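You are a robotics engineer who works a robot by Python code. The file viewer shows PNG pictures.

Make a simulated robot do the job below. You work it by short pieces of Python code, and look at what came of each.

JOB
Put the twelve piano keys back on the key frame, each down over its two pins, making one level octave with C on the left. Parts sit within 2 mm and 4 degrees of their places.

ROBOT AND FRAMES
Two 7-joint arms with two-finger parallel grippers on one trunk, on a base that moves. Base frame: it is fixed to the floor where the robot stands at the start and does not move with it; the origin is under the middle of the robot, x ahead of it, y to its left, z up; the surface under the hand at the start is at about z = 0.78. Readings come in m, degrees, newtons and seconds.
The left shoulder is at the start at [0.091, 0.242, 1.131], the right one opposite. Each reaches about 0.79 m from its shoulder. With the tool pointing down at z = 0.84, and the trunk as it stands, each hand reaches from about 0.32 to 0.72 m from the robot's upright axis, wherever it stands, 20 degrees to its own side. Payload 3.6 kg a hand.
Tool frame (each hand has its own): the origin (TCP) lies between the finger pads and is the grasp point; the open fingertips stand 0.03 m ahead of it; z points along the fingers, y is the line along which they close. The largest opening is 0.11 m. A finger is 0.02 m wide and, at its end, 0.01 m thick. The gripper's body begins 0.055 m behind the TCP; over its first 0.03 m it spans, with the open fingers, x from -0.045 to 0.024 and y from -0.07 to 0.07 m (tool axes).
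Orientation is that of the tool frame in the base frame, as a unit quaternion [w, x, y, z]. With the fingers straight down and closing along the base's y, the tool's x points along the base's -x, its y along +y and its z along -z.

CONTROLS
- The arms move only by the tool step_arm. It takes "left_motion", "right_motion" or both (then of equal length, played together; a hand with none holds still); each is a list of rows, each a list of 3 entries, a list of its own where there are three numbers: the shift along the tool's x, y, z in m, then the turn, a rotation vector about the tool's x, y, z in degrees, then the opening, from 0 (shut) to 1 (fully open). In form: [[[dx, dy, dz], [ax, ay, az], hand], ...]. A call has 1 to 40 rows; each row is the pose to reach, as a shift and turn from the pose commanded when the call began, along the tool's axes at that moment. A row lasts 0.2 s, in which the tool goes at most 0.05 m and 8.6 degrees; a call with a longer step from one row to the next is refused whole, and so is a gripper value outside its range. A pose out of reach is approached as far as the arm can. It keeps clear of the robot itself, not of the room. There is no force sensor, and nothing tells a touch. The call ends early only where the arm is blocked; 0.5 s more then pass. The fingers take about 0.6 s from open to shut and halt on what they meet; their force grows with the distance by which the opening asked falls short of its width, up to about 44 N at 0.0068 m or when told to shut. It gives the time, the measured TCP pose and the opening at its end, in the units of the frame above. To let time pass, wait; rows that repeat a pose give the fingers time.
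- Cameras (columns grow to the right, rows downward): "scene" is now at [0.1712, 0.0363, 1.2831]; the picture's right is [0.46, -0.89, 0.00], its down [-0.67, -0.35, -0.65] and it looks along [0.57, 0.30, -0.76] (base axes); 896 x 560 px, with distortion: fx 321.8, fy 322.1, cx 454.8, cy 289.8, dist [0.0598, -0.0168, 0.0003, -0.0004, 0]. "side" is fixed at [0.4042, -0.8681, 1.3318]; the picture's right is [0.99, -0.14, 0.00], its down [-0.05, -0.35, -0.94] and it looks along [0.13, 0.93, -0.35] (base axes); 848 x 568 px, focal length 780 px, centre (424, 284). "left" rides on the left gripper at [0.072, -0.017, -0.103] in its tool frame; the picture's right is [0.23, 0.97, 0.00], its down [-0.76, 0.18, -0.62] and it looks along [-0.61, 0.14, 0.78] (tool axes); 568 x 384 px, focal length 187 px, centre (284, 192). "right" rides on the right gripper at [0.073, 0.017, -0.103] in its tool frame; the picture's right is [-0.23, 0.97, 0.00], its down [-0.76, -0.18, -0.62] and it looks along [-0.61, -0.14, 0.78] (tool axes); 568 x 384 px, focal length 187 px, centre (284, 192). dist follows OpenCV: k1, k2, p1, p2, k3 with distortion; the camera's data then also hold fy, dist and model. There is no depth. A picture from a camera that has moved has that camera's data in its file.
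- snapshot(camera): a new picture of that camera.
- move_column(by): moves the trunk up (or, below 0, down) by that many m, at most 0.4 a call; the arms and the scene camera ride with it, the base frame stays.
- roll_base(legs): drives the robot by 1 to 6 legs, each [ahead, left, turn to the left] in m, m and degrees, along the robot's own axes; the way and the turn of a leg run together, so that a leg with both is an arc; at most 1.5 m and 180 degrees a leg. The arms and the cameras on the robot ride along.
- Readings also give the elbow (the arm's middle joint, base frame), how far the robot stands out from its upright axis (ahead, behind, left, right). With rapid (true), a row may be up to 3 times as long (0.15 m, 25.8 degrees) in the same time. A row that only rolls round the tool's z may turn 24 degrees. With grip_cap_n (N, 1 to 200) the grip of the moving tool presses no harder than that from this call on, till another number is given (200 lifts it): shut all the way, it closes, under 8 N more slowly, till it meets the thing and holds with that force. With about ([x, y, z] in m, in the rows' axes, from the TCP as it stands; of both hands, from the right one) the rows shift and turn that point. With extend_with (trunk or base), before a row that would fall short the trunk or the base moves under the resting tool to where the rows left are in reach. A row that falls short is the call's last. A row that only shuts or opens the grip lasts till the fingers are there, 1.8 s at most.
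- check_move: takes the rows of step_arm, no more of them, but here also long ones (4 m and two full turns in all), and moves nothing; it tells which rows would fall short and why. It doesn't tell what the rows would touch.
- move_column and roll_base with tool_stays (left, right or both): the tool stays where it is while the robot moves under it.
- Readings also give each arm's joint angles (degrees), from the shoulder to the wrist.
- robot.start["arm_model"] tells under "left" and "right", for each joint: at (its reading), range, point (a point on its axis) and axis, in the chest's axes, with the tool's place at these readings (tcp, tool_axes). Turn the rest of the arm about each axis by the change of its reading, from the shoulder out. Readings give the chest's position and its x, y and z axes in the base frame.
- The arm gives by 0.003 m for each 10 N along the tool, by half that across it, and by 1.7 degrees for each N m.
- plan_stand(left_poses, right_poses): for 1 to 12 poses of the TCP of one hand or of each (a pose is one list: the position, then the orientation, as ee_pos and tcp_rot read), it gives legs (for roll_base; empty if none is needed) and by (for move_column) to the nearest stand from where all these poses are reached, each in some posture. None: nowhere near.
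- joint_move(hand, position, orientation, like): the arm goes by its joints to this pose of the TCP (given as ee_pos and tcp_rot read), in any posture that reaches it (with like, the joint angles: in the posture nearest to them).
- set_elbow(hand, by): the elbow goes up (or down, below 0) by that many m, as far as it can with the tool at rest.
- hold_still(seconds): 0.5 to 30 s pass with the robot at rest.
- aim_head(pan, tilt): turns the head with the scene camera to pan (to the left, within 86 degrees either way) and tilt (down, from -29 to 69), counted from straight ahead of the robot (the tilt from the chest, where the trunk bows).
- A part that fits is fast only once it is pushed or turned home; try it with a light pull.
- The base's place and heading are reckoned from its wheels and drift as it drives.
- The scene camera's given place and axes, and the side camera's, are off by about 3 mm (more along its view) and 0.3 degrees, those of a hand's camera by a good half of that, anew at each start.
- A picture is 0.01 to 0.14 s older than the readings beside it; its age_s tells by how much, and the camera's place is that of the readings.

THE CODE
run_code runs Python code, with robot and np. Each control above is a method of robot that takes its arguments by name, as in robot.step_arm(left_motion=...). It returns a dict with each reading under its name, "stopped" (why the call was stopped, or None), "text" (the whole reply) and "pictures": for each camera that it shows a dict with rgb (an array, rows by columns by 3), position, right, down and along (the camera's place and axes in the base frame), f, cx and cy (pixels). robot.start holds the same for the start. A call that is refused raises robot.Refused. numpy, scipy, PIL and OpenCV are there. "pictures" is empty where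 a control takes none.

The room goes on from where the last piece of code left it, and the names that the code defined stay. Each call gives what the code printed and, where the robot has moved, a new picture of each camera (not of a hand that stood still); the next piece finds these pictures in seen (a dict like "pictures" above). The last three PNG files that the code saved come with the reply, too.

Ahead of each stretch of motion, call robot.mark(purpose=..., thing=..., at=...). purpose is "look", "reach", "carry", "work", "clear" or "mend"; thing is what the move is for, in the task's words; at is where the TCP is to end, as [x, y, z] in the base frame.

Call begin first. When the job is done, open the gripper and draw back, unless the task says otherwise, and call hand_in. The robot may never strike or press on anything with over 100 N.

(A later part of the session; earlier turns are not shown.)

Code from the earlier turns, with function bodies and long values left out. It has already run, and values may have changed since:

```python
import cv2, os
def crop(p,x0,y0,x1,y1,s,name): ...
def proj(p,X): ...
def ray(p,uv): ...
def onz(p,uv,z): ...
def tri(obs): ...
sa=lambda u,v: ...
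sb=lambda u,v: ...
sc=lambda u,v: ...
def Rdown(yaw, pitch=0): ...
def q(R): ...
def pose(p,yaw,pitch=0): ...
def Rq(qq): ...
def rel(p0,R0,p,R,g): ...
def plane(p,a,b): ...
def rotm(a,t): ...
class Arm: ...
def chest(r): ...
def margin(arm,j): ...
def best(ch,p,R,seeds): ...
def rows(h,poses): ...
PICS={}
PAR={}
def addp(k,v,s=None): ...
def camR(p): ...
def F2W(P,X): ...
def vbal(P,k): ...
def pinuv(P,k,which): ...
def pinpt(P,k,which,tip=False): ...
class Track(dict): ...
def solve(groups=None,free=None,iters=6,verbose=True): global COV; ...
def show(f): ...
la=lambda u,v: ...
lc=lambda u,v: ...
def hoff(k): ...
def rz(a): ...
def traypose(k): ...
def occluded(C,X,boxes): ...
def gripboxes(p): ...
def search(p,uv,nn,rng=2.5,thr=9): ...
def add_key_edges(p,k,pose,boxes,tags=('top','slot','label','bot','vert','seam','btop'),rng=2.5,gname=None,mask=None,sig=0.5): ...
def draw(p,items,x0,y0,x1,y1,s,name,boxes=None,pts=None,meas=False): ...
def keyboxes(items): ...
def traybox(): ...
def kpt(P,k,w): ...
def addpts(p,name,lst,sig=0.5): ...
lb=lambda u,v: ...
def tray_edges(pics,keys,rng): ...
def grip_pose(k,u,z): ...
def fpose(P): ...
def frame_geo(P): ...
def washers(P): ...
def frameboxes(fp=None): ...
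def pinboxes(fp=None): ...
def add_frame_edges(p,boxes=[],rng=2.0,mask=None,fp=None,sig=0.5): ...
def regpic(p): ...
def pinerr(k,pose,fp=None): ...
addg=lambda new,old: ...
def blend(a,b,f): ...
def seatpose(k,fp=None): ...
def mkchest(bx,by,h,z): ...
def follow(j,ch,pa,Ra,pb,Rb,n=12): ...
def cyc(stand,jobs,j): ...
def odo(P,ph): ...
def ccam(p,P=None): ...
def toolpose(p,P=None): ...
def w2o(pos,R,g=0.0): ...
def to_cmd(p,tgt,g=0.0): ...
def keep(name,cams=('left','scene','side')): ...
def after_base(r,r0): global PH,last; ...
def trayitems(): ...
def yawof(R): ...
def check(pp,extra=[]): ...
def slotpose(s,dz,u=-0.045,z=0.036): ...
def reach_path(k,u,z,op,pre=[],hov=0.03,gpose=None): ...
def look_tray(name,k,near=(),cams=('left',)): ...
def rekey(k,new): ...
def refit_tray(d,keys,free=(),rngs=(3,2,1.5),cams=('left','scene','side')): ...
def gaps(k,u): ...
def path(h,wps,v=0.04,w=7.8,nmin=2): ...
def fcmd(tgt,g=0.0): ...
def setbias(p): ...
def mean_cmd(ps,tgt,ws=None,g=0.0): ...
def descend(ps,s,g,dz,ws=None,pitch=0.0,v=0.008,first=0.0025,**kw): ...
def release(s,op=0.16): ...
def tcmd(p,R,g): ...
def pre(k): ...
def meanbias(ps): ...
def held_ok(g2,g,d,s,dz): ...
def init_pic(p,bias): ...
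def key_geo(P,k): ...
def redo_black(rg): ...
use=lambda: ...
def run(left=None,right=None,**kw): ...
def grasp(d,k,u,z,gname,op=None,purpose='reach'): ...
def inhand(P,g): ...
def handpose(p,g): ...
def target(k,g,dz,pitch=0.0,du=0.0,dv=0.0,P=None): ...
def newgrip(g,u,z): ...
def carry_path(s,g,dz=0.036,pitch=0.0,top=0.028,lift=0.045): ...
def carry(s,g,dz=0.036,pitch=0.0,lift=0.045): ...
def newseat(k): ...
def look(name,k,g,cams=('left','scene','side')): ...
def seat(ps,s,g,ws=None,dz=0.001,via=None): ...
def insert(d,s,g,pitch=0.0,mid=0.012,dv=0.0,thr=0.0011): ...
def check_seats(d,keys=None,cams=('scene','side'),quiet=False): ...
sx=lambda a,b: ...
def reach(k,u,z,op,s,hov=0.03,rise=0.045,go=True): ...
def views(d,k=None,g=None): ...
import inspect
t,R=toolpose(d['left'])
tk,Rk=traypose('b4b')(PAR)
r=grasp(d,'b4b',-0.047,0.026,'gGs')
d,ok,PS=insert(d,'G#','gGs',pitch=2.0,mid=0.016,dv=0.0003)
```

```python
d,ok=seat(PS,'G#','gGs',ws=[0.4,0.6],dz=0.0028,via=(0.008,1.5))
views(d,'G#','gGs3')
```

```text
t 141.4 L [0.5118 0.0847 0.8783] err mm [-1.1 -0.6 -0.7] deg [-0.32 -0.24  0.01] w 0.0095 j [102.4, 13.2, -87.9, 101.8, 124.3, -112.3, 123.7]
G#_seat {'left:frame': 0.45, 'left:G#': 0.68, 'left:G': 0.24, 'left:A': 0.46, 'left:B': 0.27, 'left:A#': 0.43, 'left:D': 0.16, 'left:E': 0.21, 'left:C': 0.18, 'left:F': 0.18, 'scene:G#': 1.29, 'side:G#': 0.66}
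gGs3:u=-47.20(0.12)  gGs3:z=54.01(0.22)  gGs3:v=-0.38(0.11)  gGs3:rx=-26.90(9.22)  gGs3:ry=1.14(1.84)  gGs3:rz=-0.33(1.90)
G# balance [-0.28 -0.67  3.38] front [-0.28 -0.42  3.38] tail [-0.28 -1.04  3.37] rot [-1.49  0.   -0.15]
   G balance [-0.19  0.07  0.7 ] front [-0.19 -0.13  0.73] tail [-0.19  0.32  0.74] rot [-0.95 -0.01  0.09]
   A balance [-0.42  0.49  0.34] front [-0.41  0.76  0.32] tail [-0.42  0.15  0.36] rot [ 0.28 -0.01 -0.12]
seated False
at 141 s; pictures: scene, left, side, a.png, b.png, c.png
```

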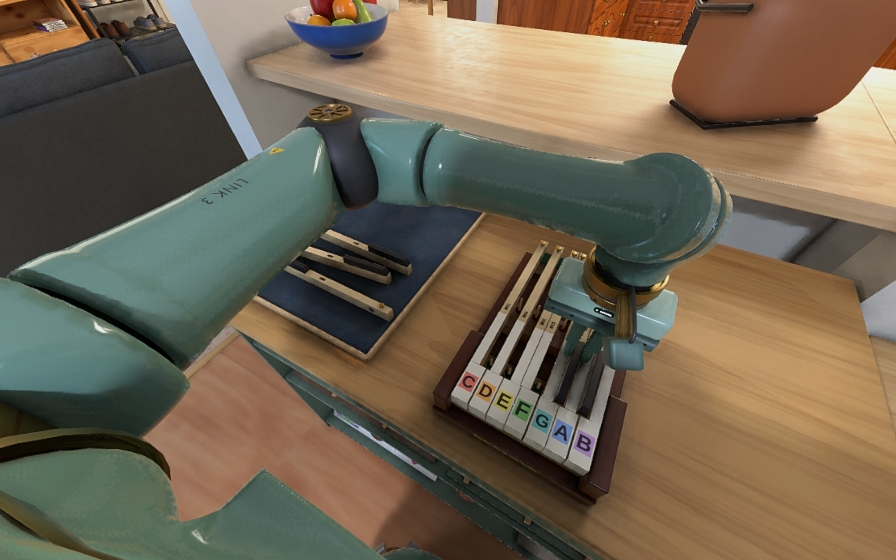

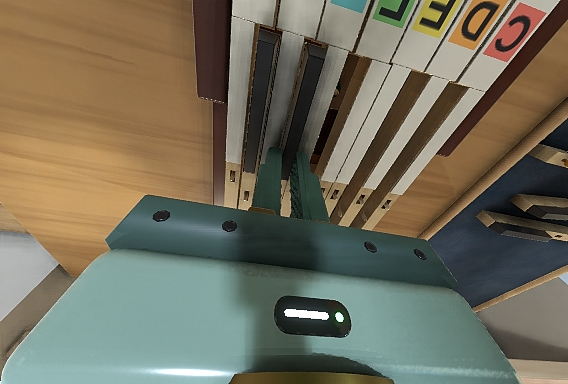

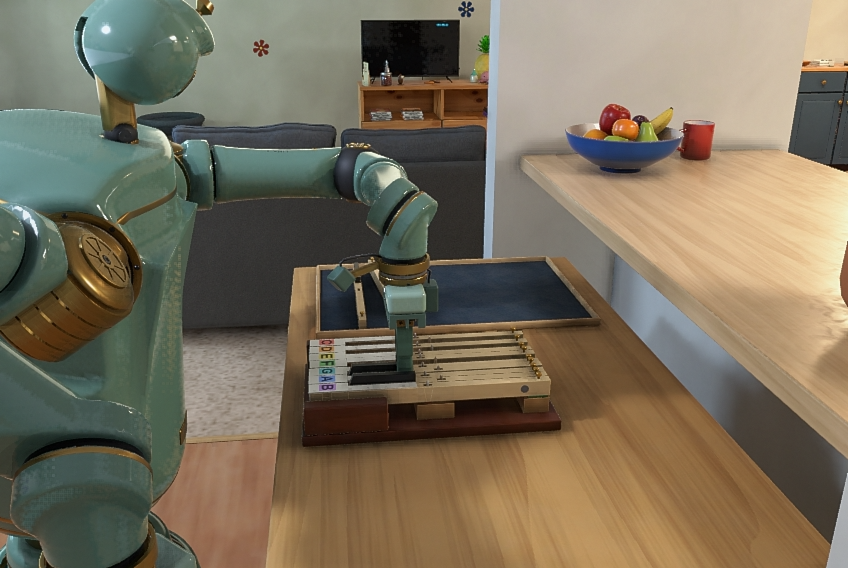

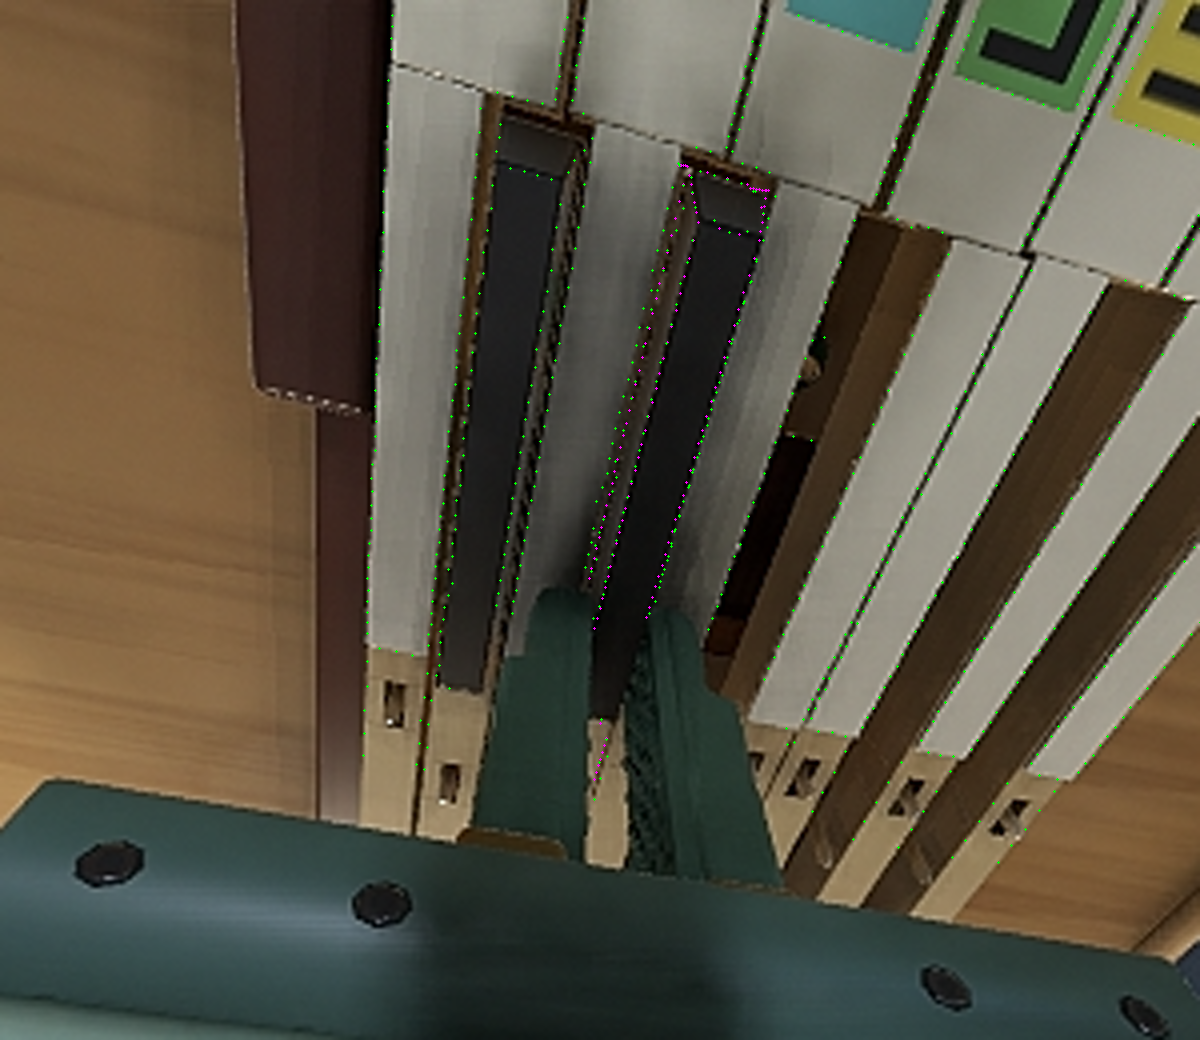

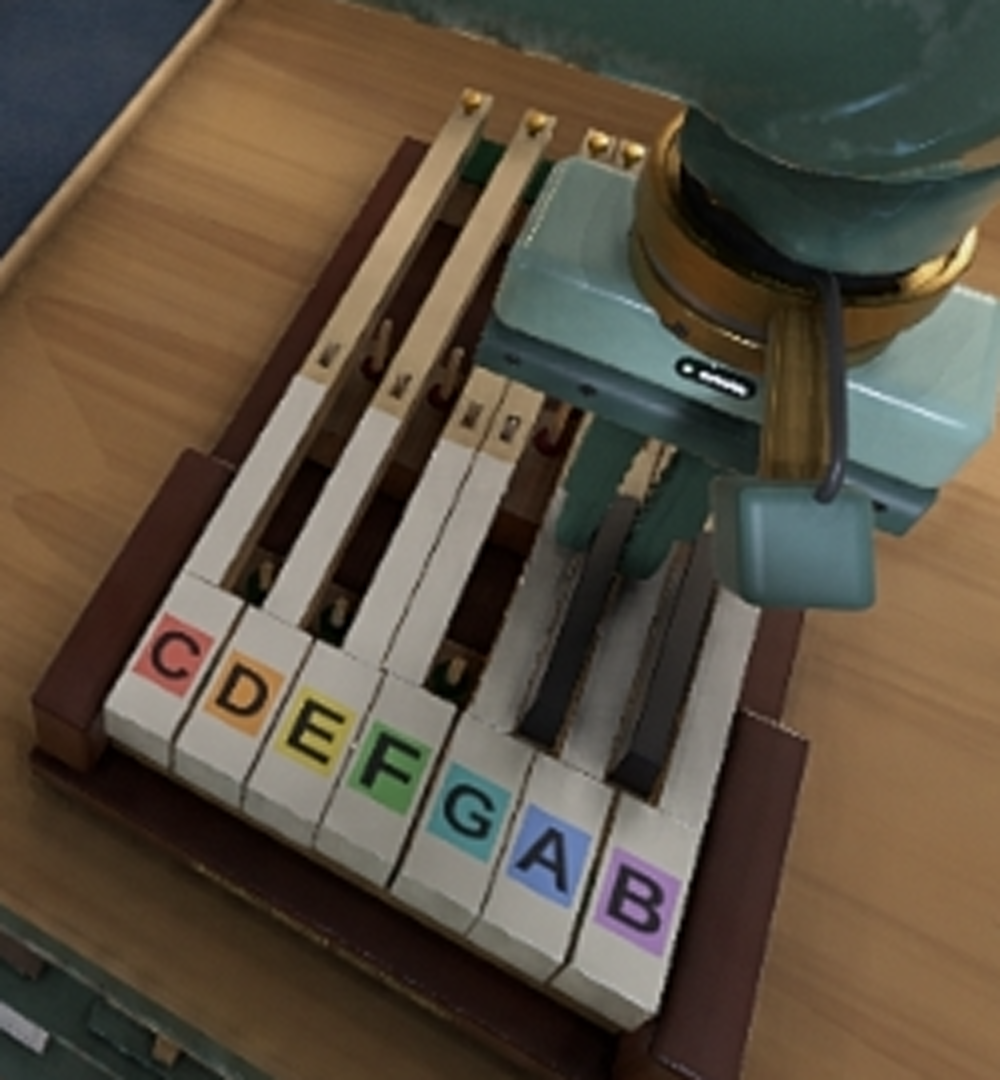

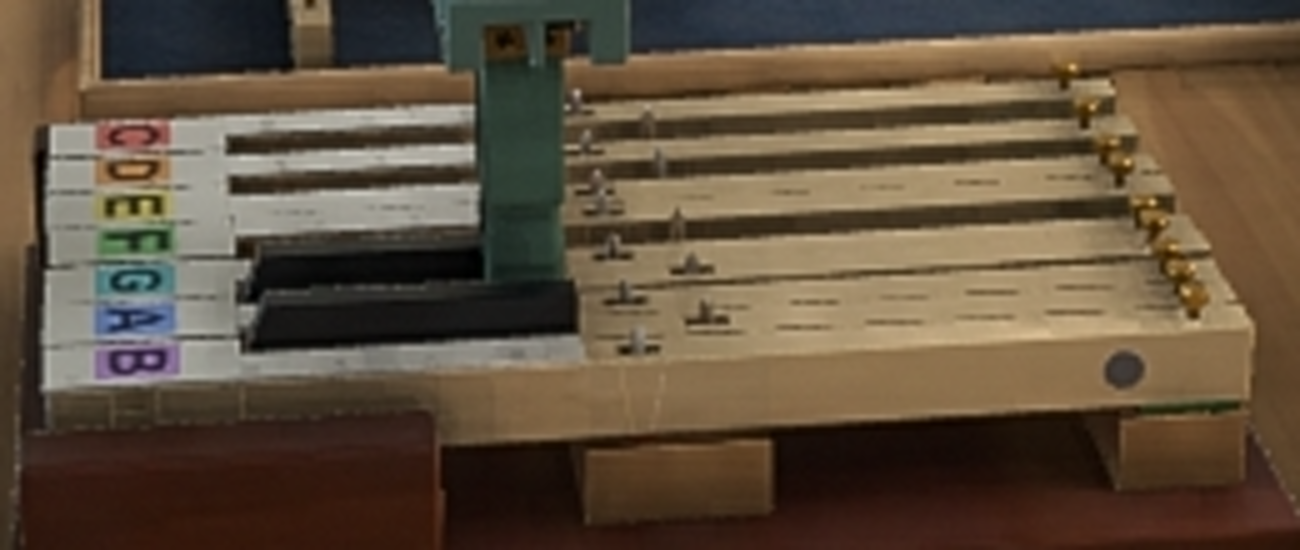

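```python
meanbias(PS+[d['left']])
release('G#',0.14)
ok,pp=reach('b3',-0.047,0.026,0.16,'F#',hov=0.022,rise=0.03)
print(ok)
if ok: d=pre('b3')
```

```text
bias [ 0.8171 -0.3427 -0.9894] [-0.007   0.0473 -0.0014]
t 142.0 L [0.5131 0.0861 0.8792] err mm [0.2 0.8 0.2] deg [-0.21 -0.25  0.01] w 0.0157 j [102.4, 13.3, -88.0, 101.9, 124.3, -112.3, 123.7]
17 every row is in reach
t 145.8 L [0.5756 0.4723 0.8613] err mm [ 0.3 -0.4 -2. ] deg [-0.   -0.16  0.01] w 0.0177 j [106.9, 65.6, -96.8, 98.2, 121.9, -102.3, 152.9]
True
G balance [-0.16  0.13  0.83] front [-0.15  0.    0.81] tail [-0.16  0.3   0.9 ] rot [-0.96 -0.03  0.06]
A balance [-0.25  0.48  0.16] front [-0.25  0.88  0.24] tail [-0.25 -0.01  0.06] rot [ 0.56  0.03 -0.17]
B balance [-0.1  -0.35  0.87] front [-0.08  0.1   0.91] tail [-0.1  -0.91  0.8 ] rot [-0.15  0.02 -0.19]
A# balance [-0.15  0.46  0.51] front [-0.14  1.45  0.81] tail [-0.15 -0.98  0.08] rot [ 0.17  0.17 -0.57]
D balance [-0.49 -0.39  0.88] front [-0.49  0.07  0.9 ] tail [-0.49 -0.96  0.87] rot [-1.    0.01 -0.2 ]
E balance [-0.5   0.06  0.86] front [-0.5  -0.09  0.65] tail [-0.5   0.23  1.  ] rot [-1.93 -0.05  0.06]
C balance [-0.25  0.34  0.92] front [-0.27  0.75  1.07] tail [-0.25 -0.18  0.85] rot [-1.04  0.03 -0.18]
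F balance [ 0.11 -0.48  0.88] front [ 0.1  -0.11  1.14] tail [ 0.11 -0.93  0.88] rot [-2.17  0.   -0.16]
G# balance [-0.1   0.14  0.6 ] front [-0.1   0.44  0.8 ] tail [-0.1  -0.3   0.31] rot [-0.02  0.11 -0.17]
{'b3_pre_scene:frame': (41, 0.47), 'b3_pre_scene:G': (133, 0.36), 'b3_pre_scene:A': (134, 0.62), 'b3_pre_scene:B': (142, 0.3), 'b3_pre_scene:A#': (102, 0.71), 'b3_pre_scene:D': (126, 0.2), 'b3_pre_scene:E': (126, 0.51), 'b3_pre_scene:C': (151, 0.16), 'b3_pre_scene:F': (130, 0.5), 'b3_pre_scene:G#': (117, 1.19), 'b3_pre_left:b1': (162, 0.11), 'b3_pre_left:b2': (80, 0.25), 'b3_pre_left:b3': (101, 0.32)}
tool in key axes [-46.45  -0.05  77.87] rot [-0.05  0.08 -0.15]
at 146 s; pictures: scene, left, side, b.png, c.png, a.png
```

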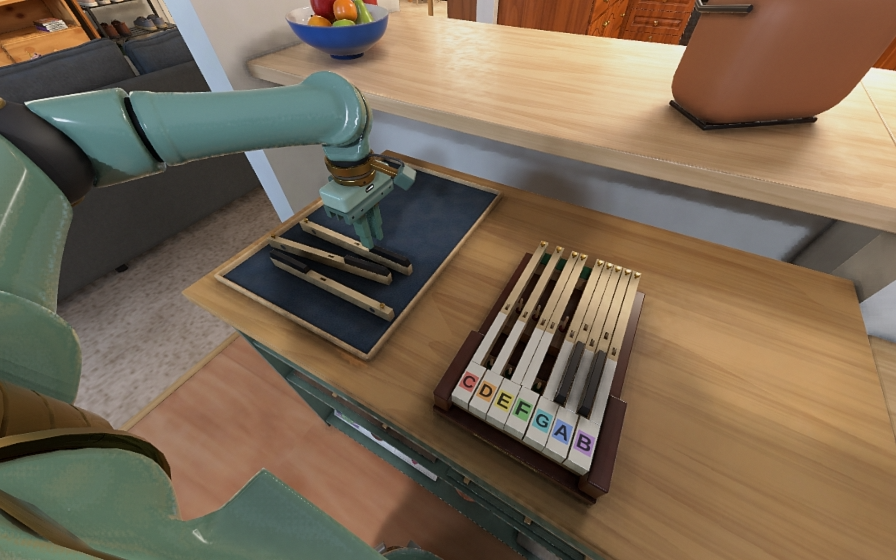

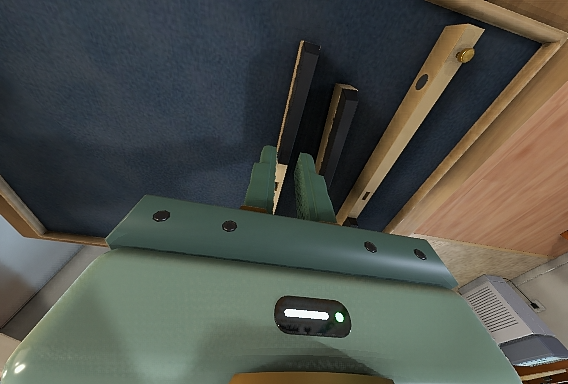

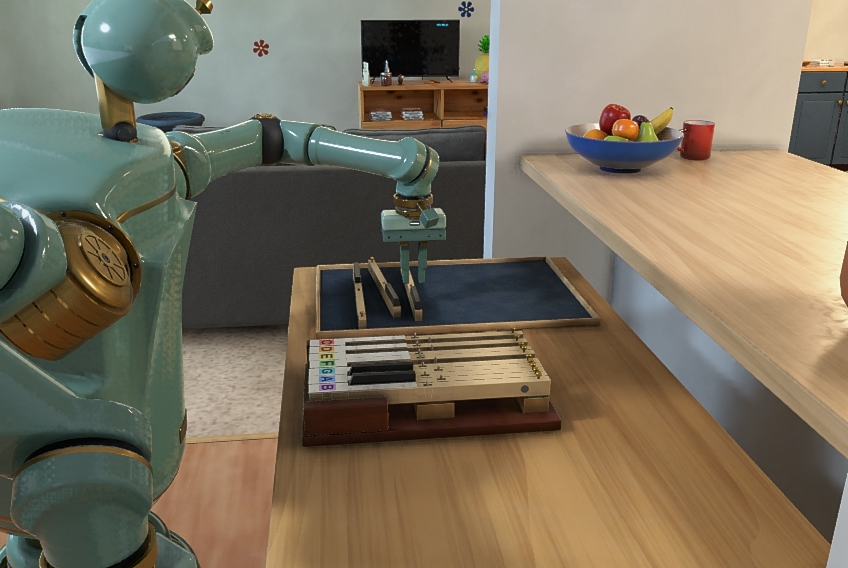

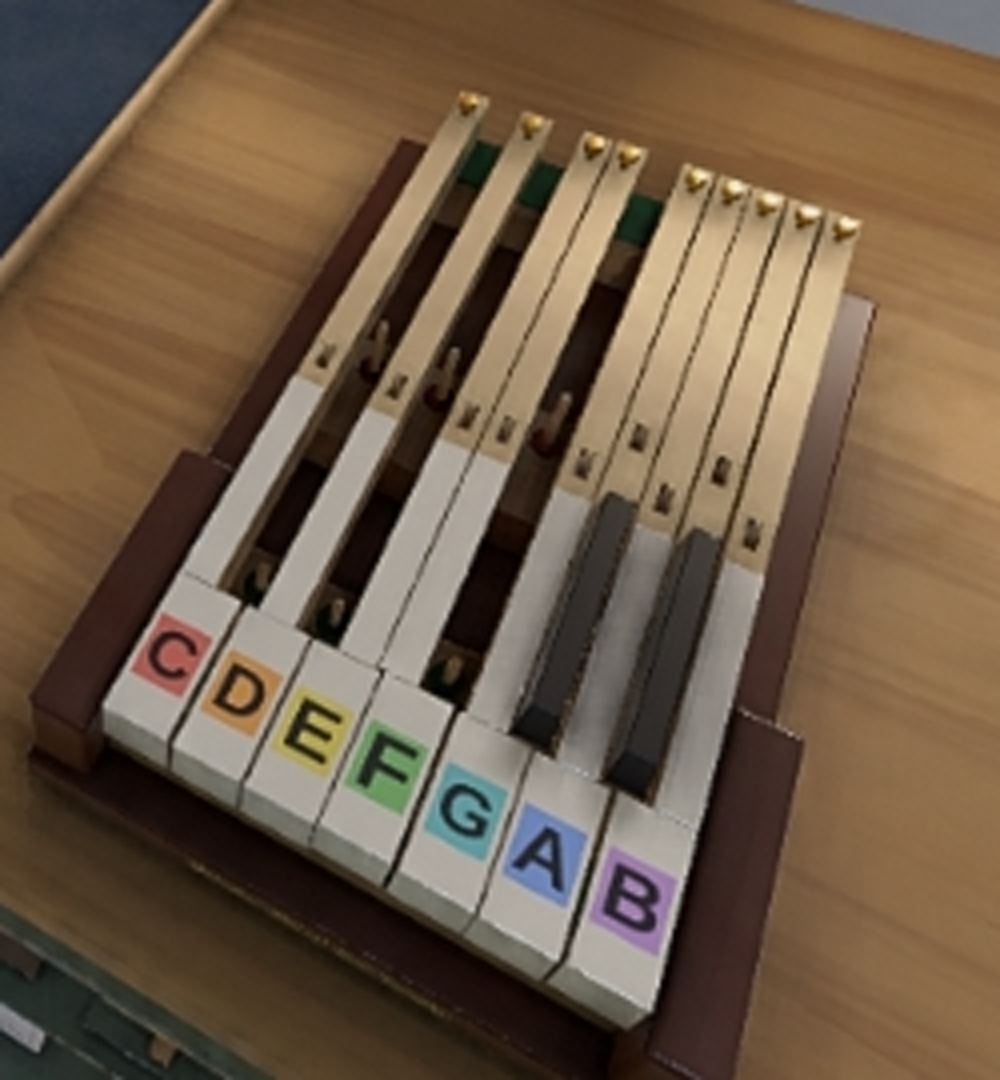

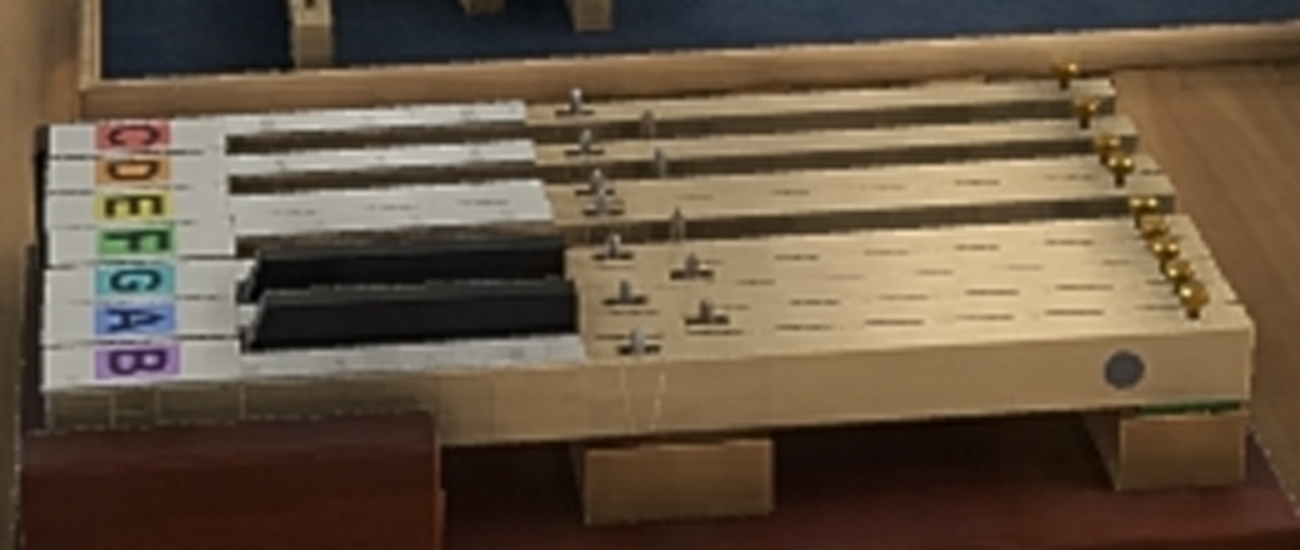

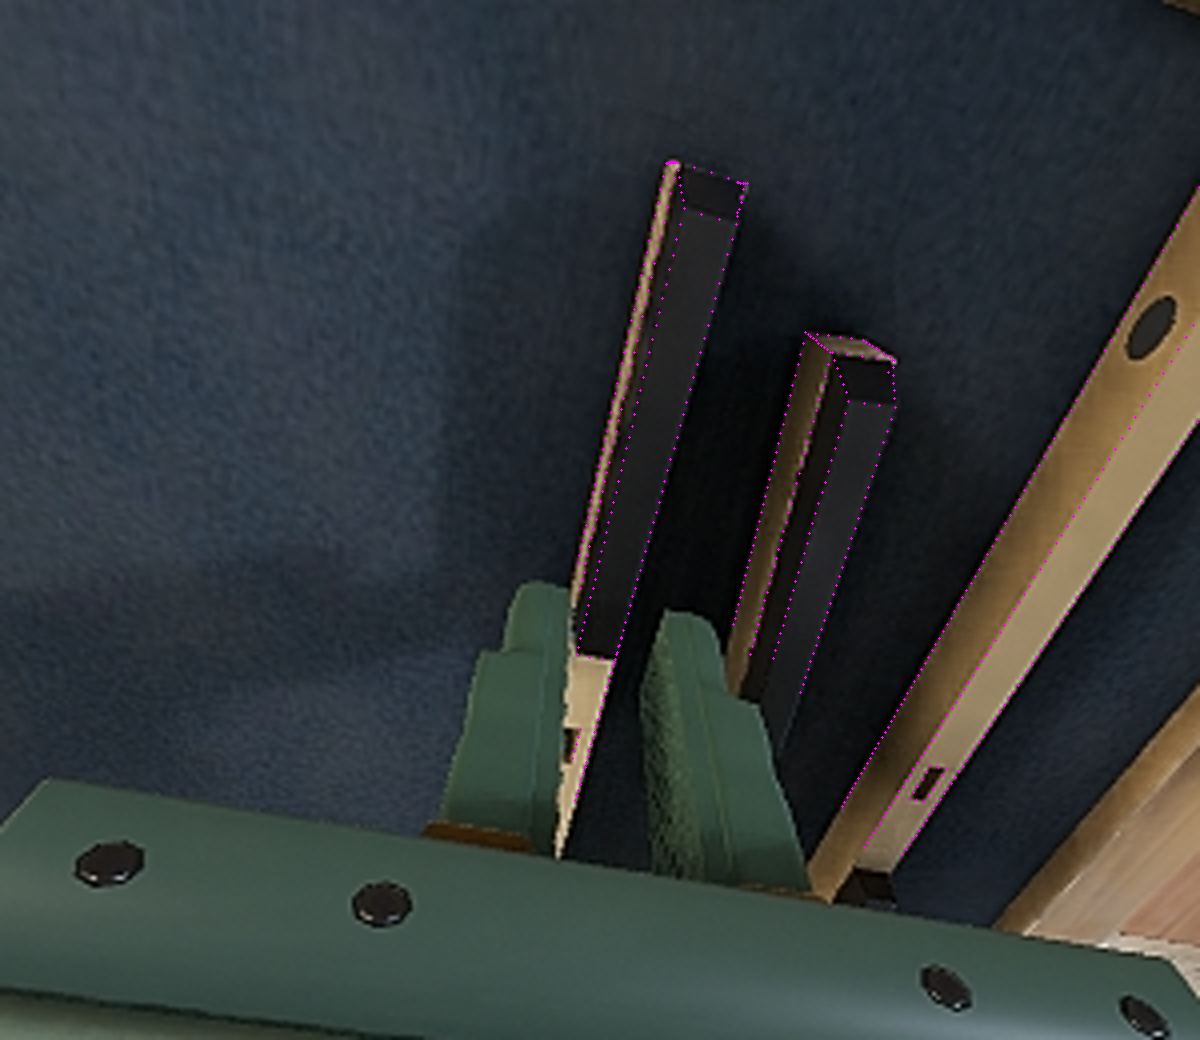

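```python
r=grasp(d,'b3',-0.047,0.026,'gFs')
d=carry('F#','gFs',0.037,2.0)
```

```text
3 every row is in reach
t 146.9 L [0.5755 0.4719 0.84  ] err mm [ 0.3 -0.3 -1.4] deg [ 0.08 -0.21 -0.15] w 0.0177 j [104.0, 65.2, -96.9, 97.8, 118.8, -98.8, 151.5]
t 147.4 L [0.5759 0.4719 0.8405] err mm [ 0.7 -0.3 -0.9] deg [ 0.08 -0.21 -0.15] w 0.0096 j [104.1, 65.1, -96.9, 97.7, 118.9, -98.9, 151.5]
{'gFs_left:b': (99, 0.44)}
gFs:u=-46.98(0.11)  gFs:z=55.16(0.62)  gFs:v=-0.08(0.12)  gFs:rx=35.13(7.54)  gFs:ry=-0.09(4.54)  gFs:rz=2.33(1.86)
17 every row is in reach
t 151.2 L [0.5112 0.1151 0.9126] err mm [-0.6  1.5  0.8] deg [-0.26 -0.01  0.03] w 0.0096 j [105.2, 19.9, -85.1, 108.3, 126.7, -112.6, 123.7]
F#_over {'left:frame': 0.63, 'left:F#': 0.65, 'left:G': 0.19, 'left:A': 0.25, 'left:B': 0.25, 'left:A#': 0.48, 'left:D': 0.15, 'left:E': 0.29, 'left:C': 0.12, 'left:F': 0.44, 'left:G#': 0.24, 'scene:F#': 0.37, 'side:F#': 0.41}
gFs:u=-46.83(0.10)  gFs:z=56.50(0.22)  gFs:v=-0.01(0.09)  gFs:rx=65.06(6.93)  gFs:ry=2.15(1.61)  gFs:rz=1.09(1.74)
F# balance [-0.54  1.91 35.03] front [-0.49  1.9  31.98] tail [-0.6   1.93 39.45] rot [ 1.41 -1.75  0.03]
   G balance [-0.02  0.39  0.57] front [-0.02  0.47  0.43] tail [-0.02  0.3   0.66] rot [ 1.24 -0.03 -0.03]
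   F balance [ 0.36 -0.13  1.08] front [0.34 0.09 1.19] tail [ 0.36 -0.4   1.1 ] rot [-1.04 -0.01 -0.09]
at 151 s; pictures: scene, left, side, a.png, b.png, c.png
```

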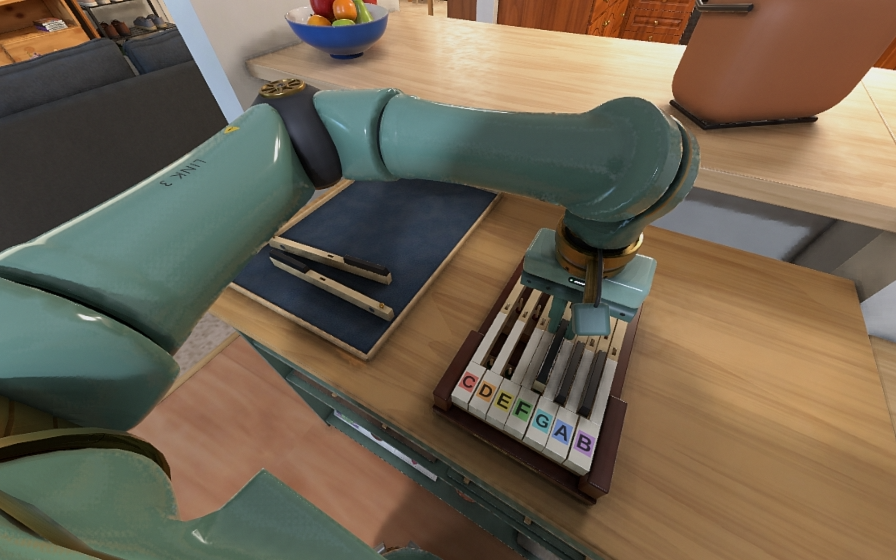

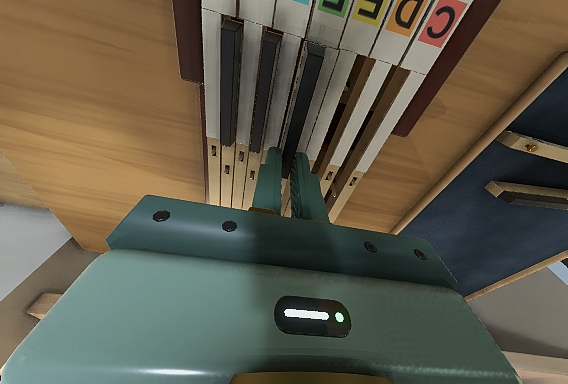

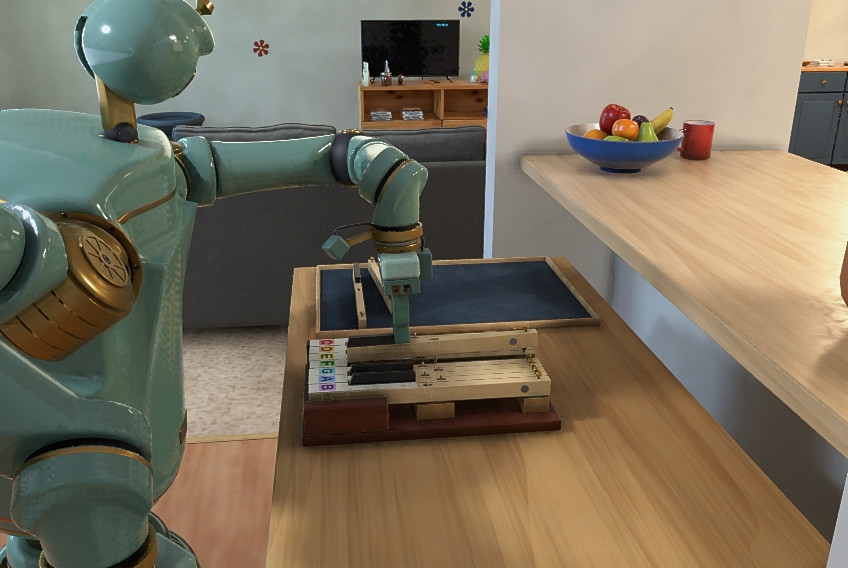

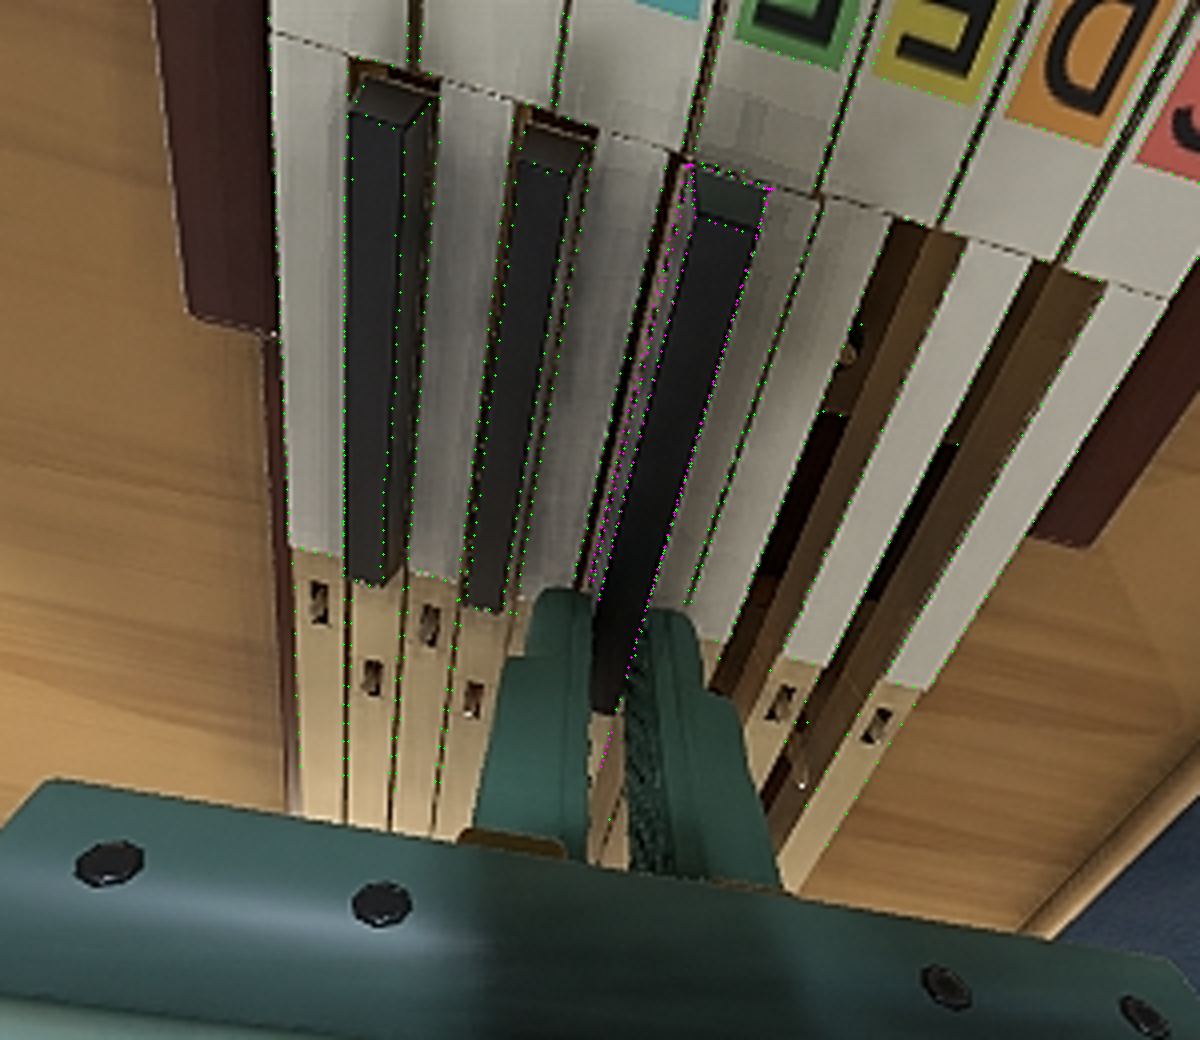

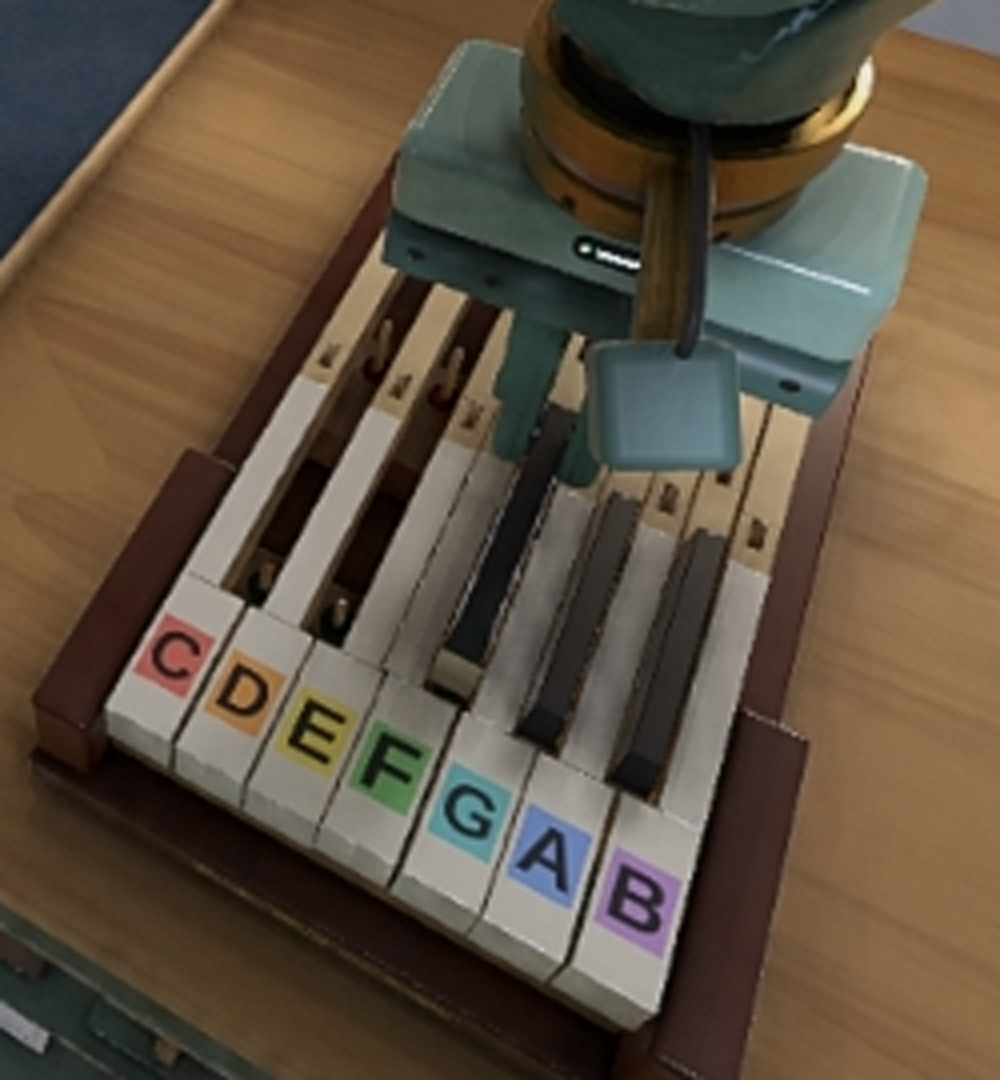

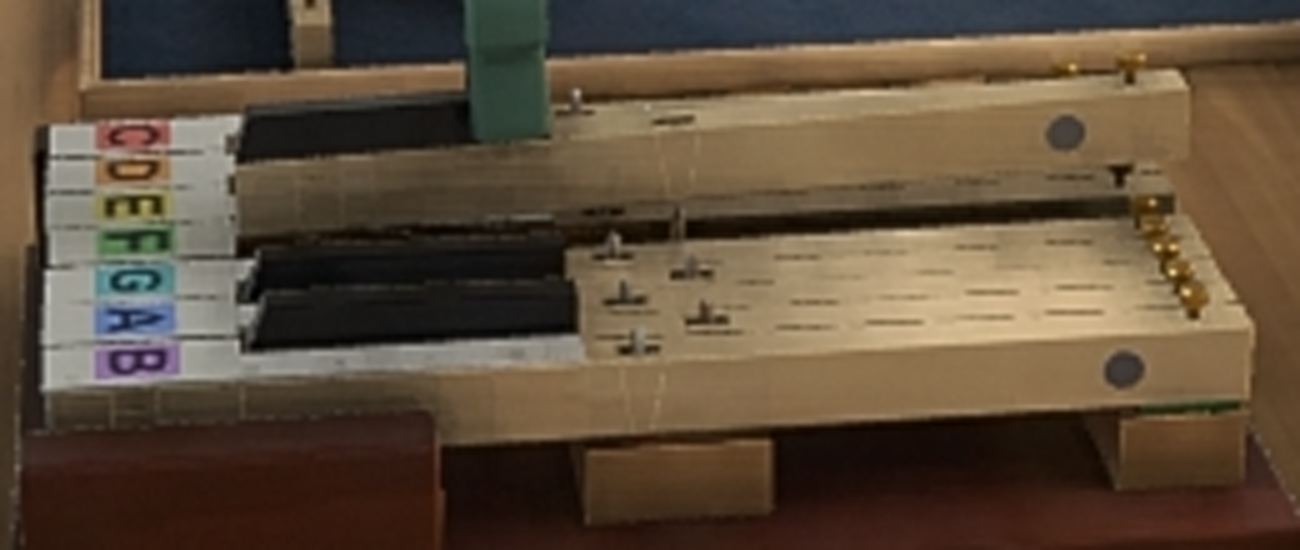

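```python
from PIL import Image
print([k for k in PICS if 'over' in k or 'gFs' in k or 'gGs' in k])
def big(p,x0,y0,x1,y1,s,gam=0.6):
    a=p['rgb'][y0:y1,x0:x1].astype(np.float32)/255
    return cv2.resize((a**gam*255).astype(np.uint8),None,fx=s,fy=s,interpolation=cv2.INTER_CUBIC)
def P_(n): 
    return PICS[n]
ims=[big(P_(n),270,30,340,230,6) for n in('gGs_left','gFs_left','G#_over_left','F#_over_left')]
Image.fromarray(np.hstack(ims)).save('a.png')
Image.fromarray(big(P_('F#_over_scene'),515,300,605,410,10)).save('b.png')
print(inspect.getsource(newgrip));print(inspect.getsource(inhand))
```

```text
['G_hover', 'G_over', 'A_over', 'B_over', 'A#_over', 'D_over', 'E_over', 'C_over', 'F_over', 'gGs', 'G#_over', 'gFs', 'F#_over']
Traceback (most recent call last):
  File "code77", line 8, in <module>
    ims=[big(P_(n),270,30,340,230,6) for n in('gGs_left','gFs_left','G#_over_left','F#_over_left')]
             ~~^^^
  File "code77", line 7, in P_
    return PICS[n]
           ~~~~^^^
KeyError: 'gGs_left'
at 151 s; pictures: none, as the robot has not moved
```

```python
ims=[big(PICS[n]['left'],270,30,340,230,6) for n in('gGs','gFs','G#_over','F#_over')]
Image.fromarray(np.hstack(ims)).save('a.png')
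Image.fromarray(big(PICS['F#_over']['scene'],515,300,605,410,10)).save('b.png')
show(lambda n:n.startswith('gAs'))
```

```text
gAs:u=-48.02(0.00)  gAs:z=54.74(0.00)  gAs:v=0.07(0.00)  gAs:rx=-6.22(0.00)  gAs:ry=2.60(0.00)  gAs:rz=1.13(0.00)  gAs_left.t0=0.00(0.00)  gAs_left.r0=0.00(0.00)  gAs_left.t1=0.00(0.00)  gAs_left.r1=0.00(0.00)  gAs_left.t2=0.00(0.00)  gAs_left.r2=0.00(0.00)  gAsL:u=-47.96(0.00)  gAsL:z=55.19(0.00)  gAsL:v=-0.18(0.00)  gAsL:rx=-9.94(0.00)  gAsL:ry=2.40(0.00)  gAsL:rz=1.14(0.00)  gAs2:u=-47.95(0.00)  gAs2:z=54.77(0.00)  gAs2:v=-0.17(0.00)  gAs2:rx=-21.55(0.00)  gAs2:ry=1.21(0.00)  gAs2:rz=1.47(0.00)  gAs3:u=-47.68(0.00)  gAs3:z=55.15(0.00)  gAs3:v=0.19(0.00)  gAs3:rx=-20.50(0.00)  gAs3:ry=-2.77(0.00)  gAs3:rz=0.16(0.00)
at 151 s; pictures: a.png, b.png
```

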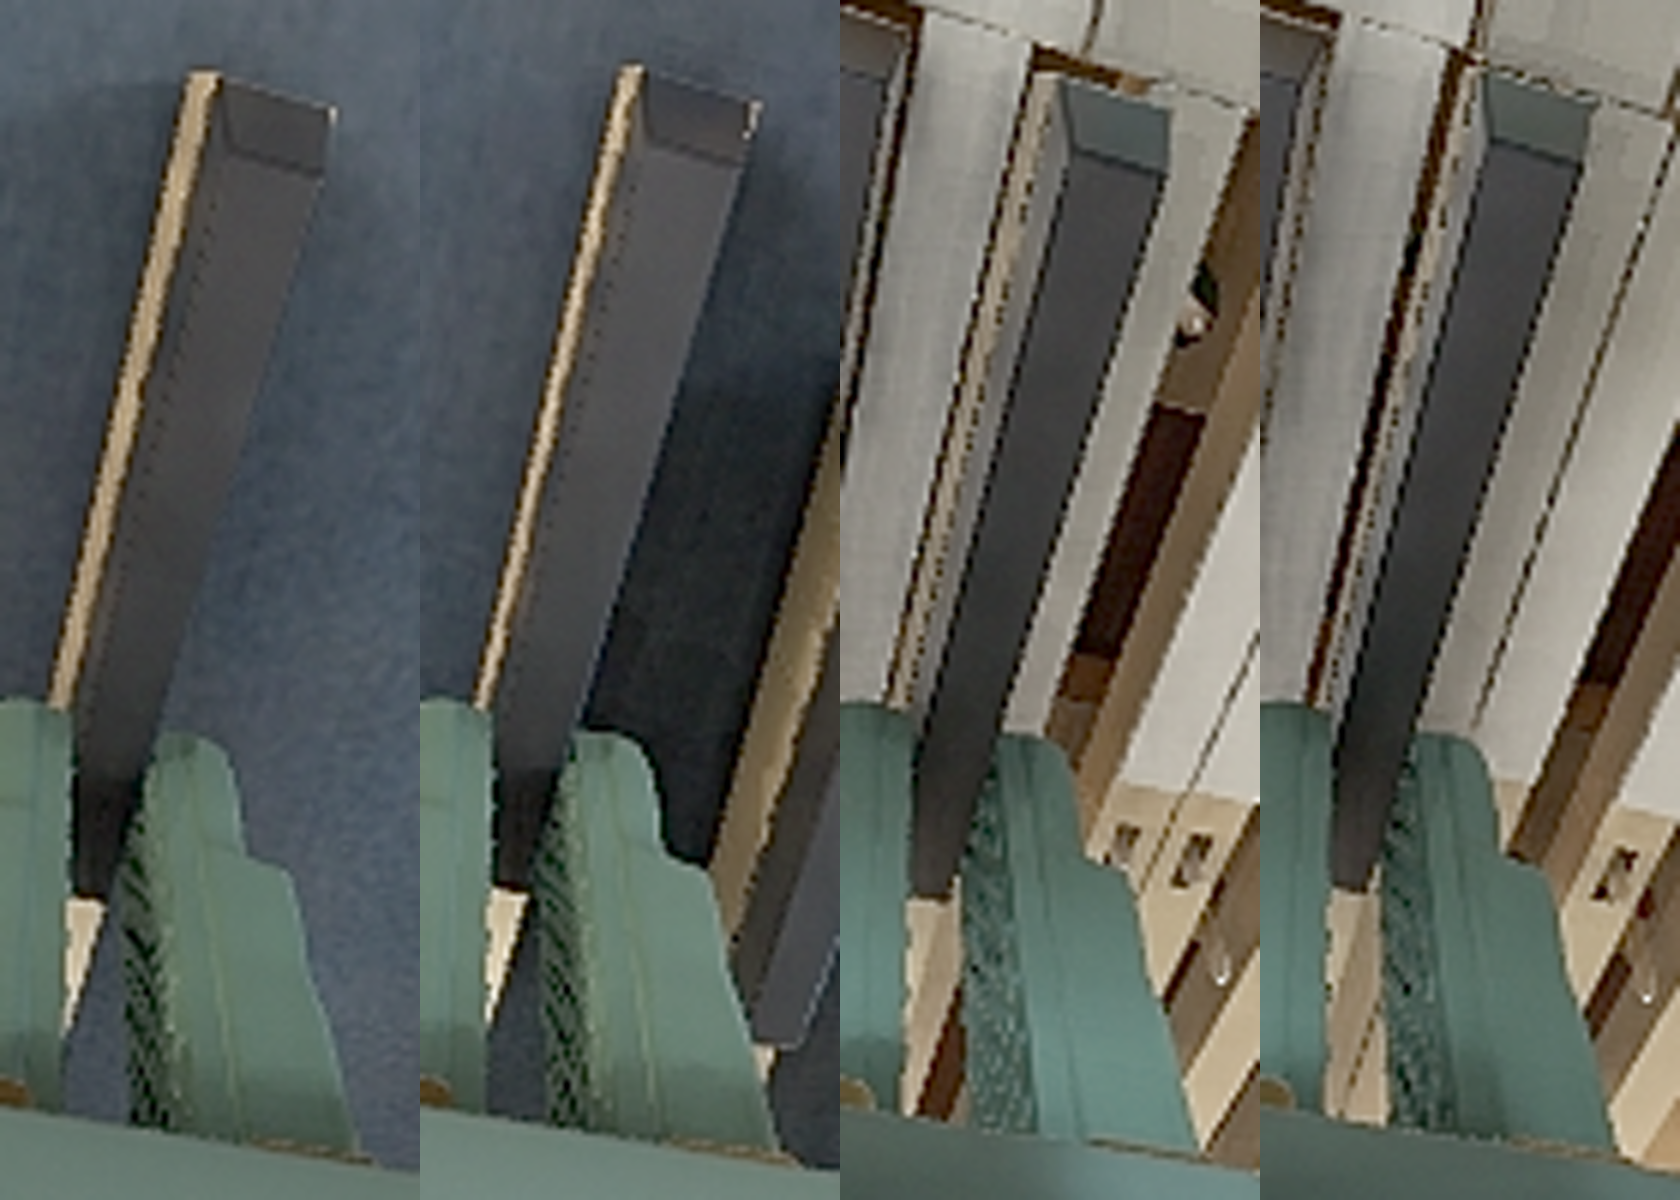

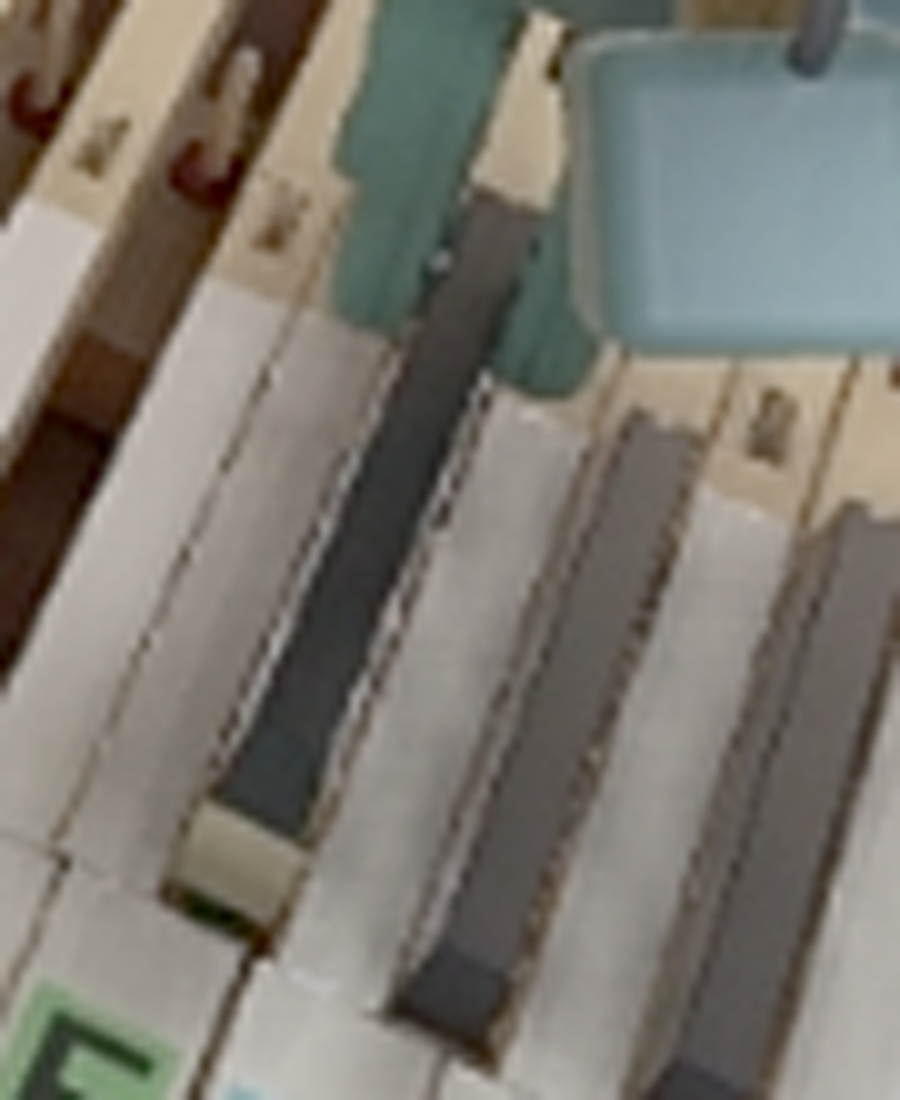

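```python
PS=[d['left']]
run(path('left',[to_cmd(d['left'],target('F#','gFs',0.0330,2.0,dv=0.00015))],v=0.004))
addg('gFsb','gFs')
d=look('F#_tip','F#','gFsb');views(d,'F#','gFsb')
```

```text
t 152.0 L [0.5113 0.114  0.9087] err mm [-0.8  0.7 -0.8] deg [ 0.   -0.35  0.08] w 0.0096 j [104.2, 20.3, -84.6, 108.9, 125.1, -111.8, 123.4]
F#_tip {'left:frame': 0.53, 'left:F#': 0.54, 'left:G': 0.42, 'left:A': 0.28, 'left:B': 0.33, 'left:A#': 0.25, 'left:D': 0.16, 'left:E': 0.31, 'left:C': 0.12, 'left:F': 0.39, 'left:G#': 0.21, 'scene:F#': 0.24, 'side:F#': 0.44}
gFsb:u=-46.77(0.11)  gFsb:z=56.56(0.22)  gFsb:v=0.09(0.09)  gFsb:rx=73.30(6.91)  gFsb:ry=3.70(1.62)  gFsb:rz=2.05(1.74)
F# balance [-0.38 -0.46 32.88] front [-0.31 -0.48 29.11] tail [-0.48 -0.42 38.34] rot [ 0.81 -2.16  0.03]
   G balance [-0.12  0.36  0.57] front [-0.12  0.54  0.47] tail [-0.12  0.12  0.59] rot [ 1.45 -0.01 -0.08]
   F balance [0.36 0.18 0.9 ] front [0.35 0.33 0.69] tail [ 0.36 -0.01  1.23] rot [-0.47 -0.11 -0.07]
at 152 s; pictures: scene, side, a.png, b.png, c.png
```

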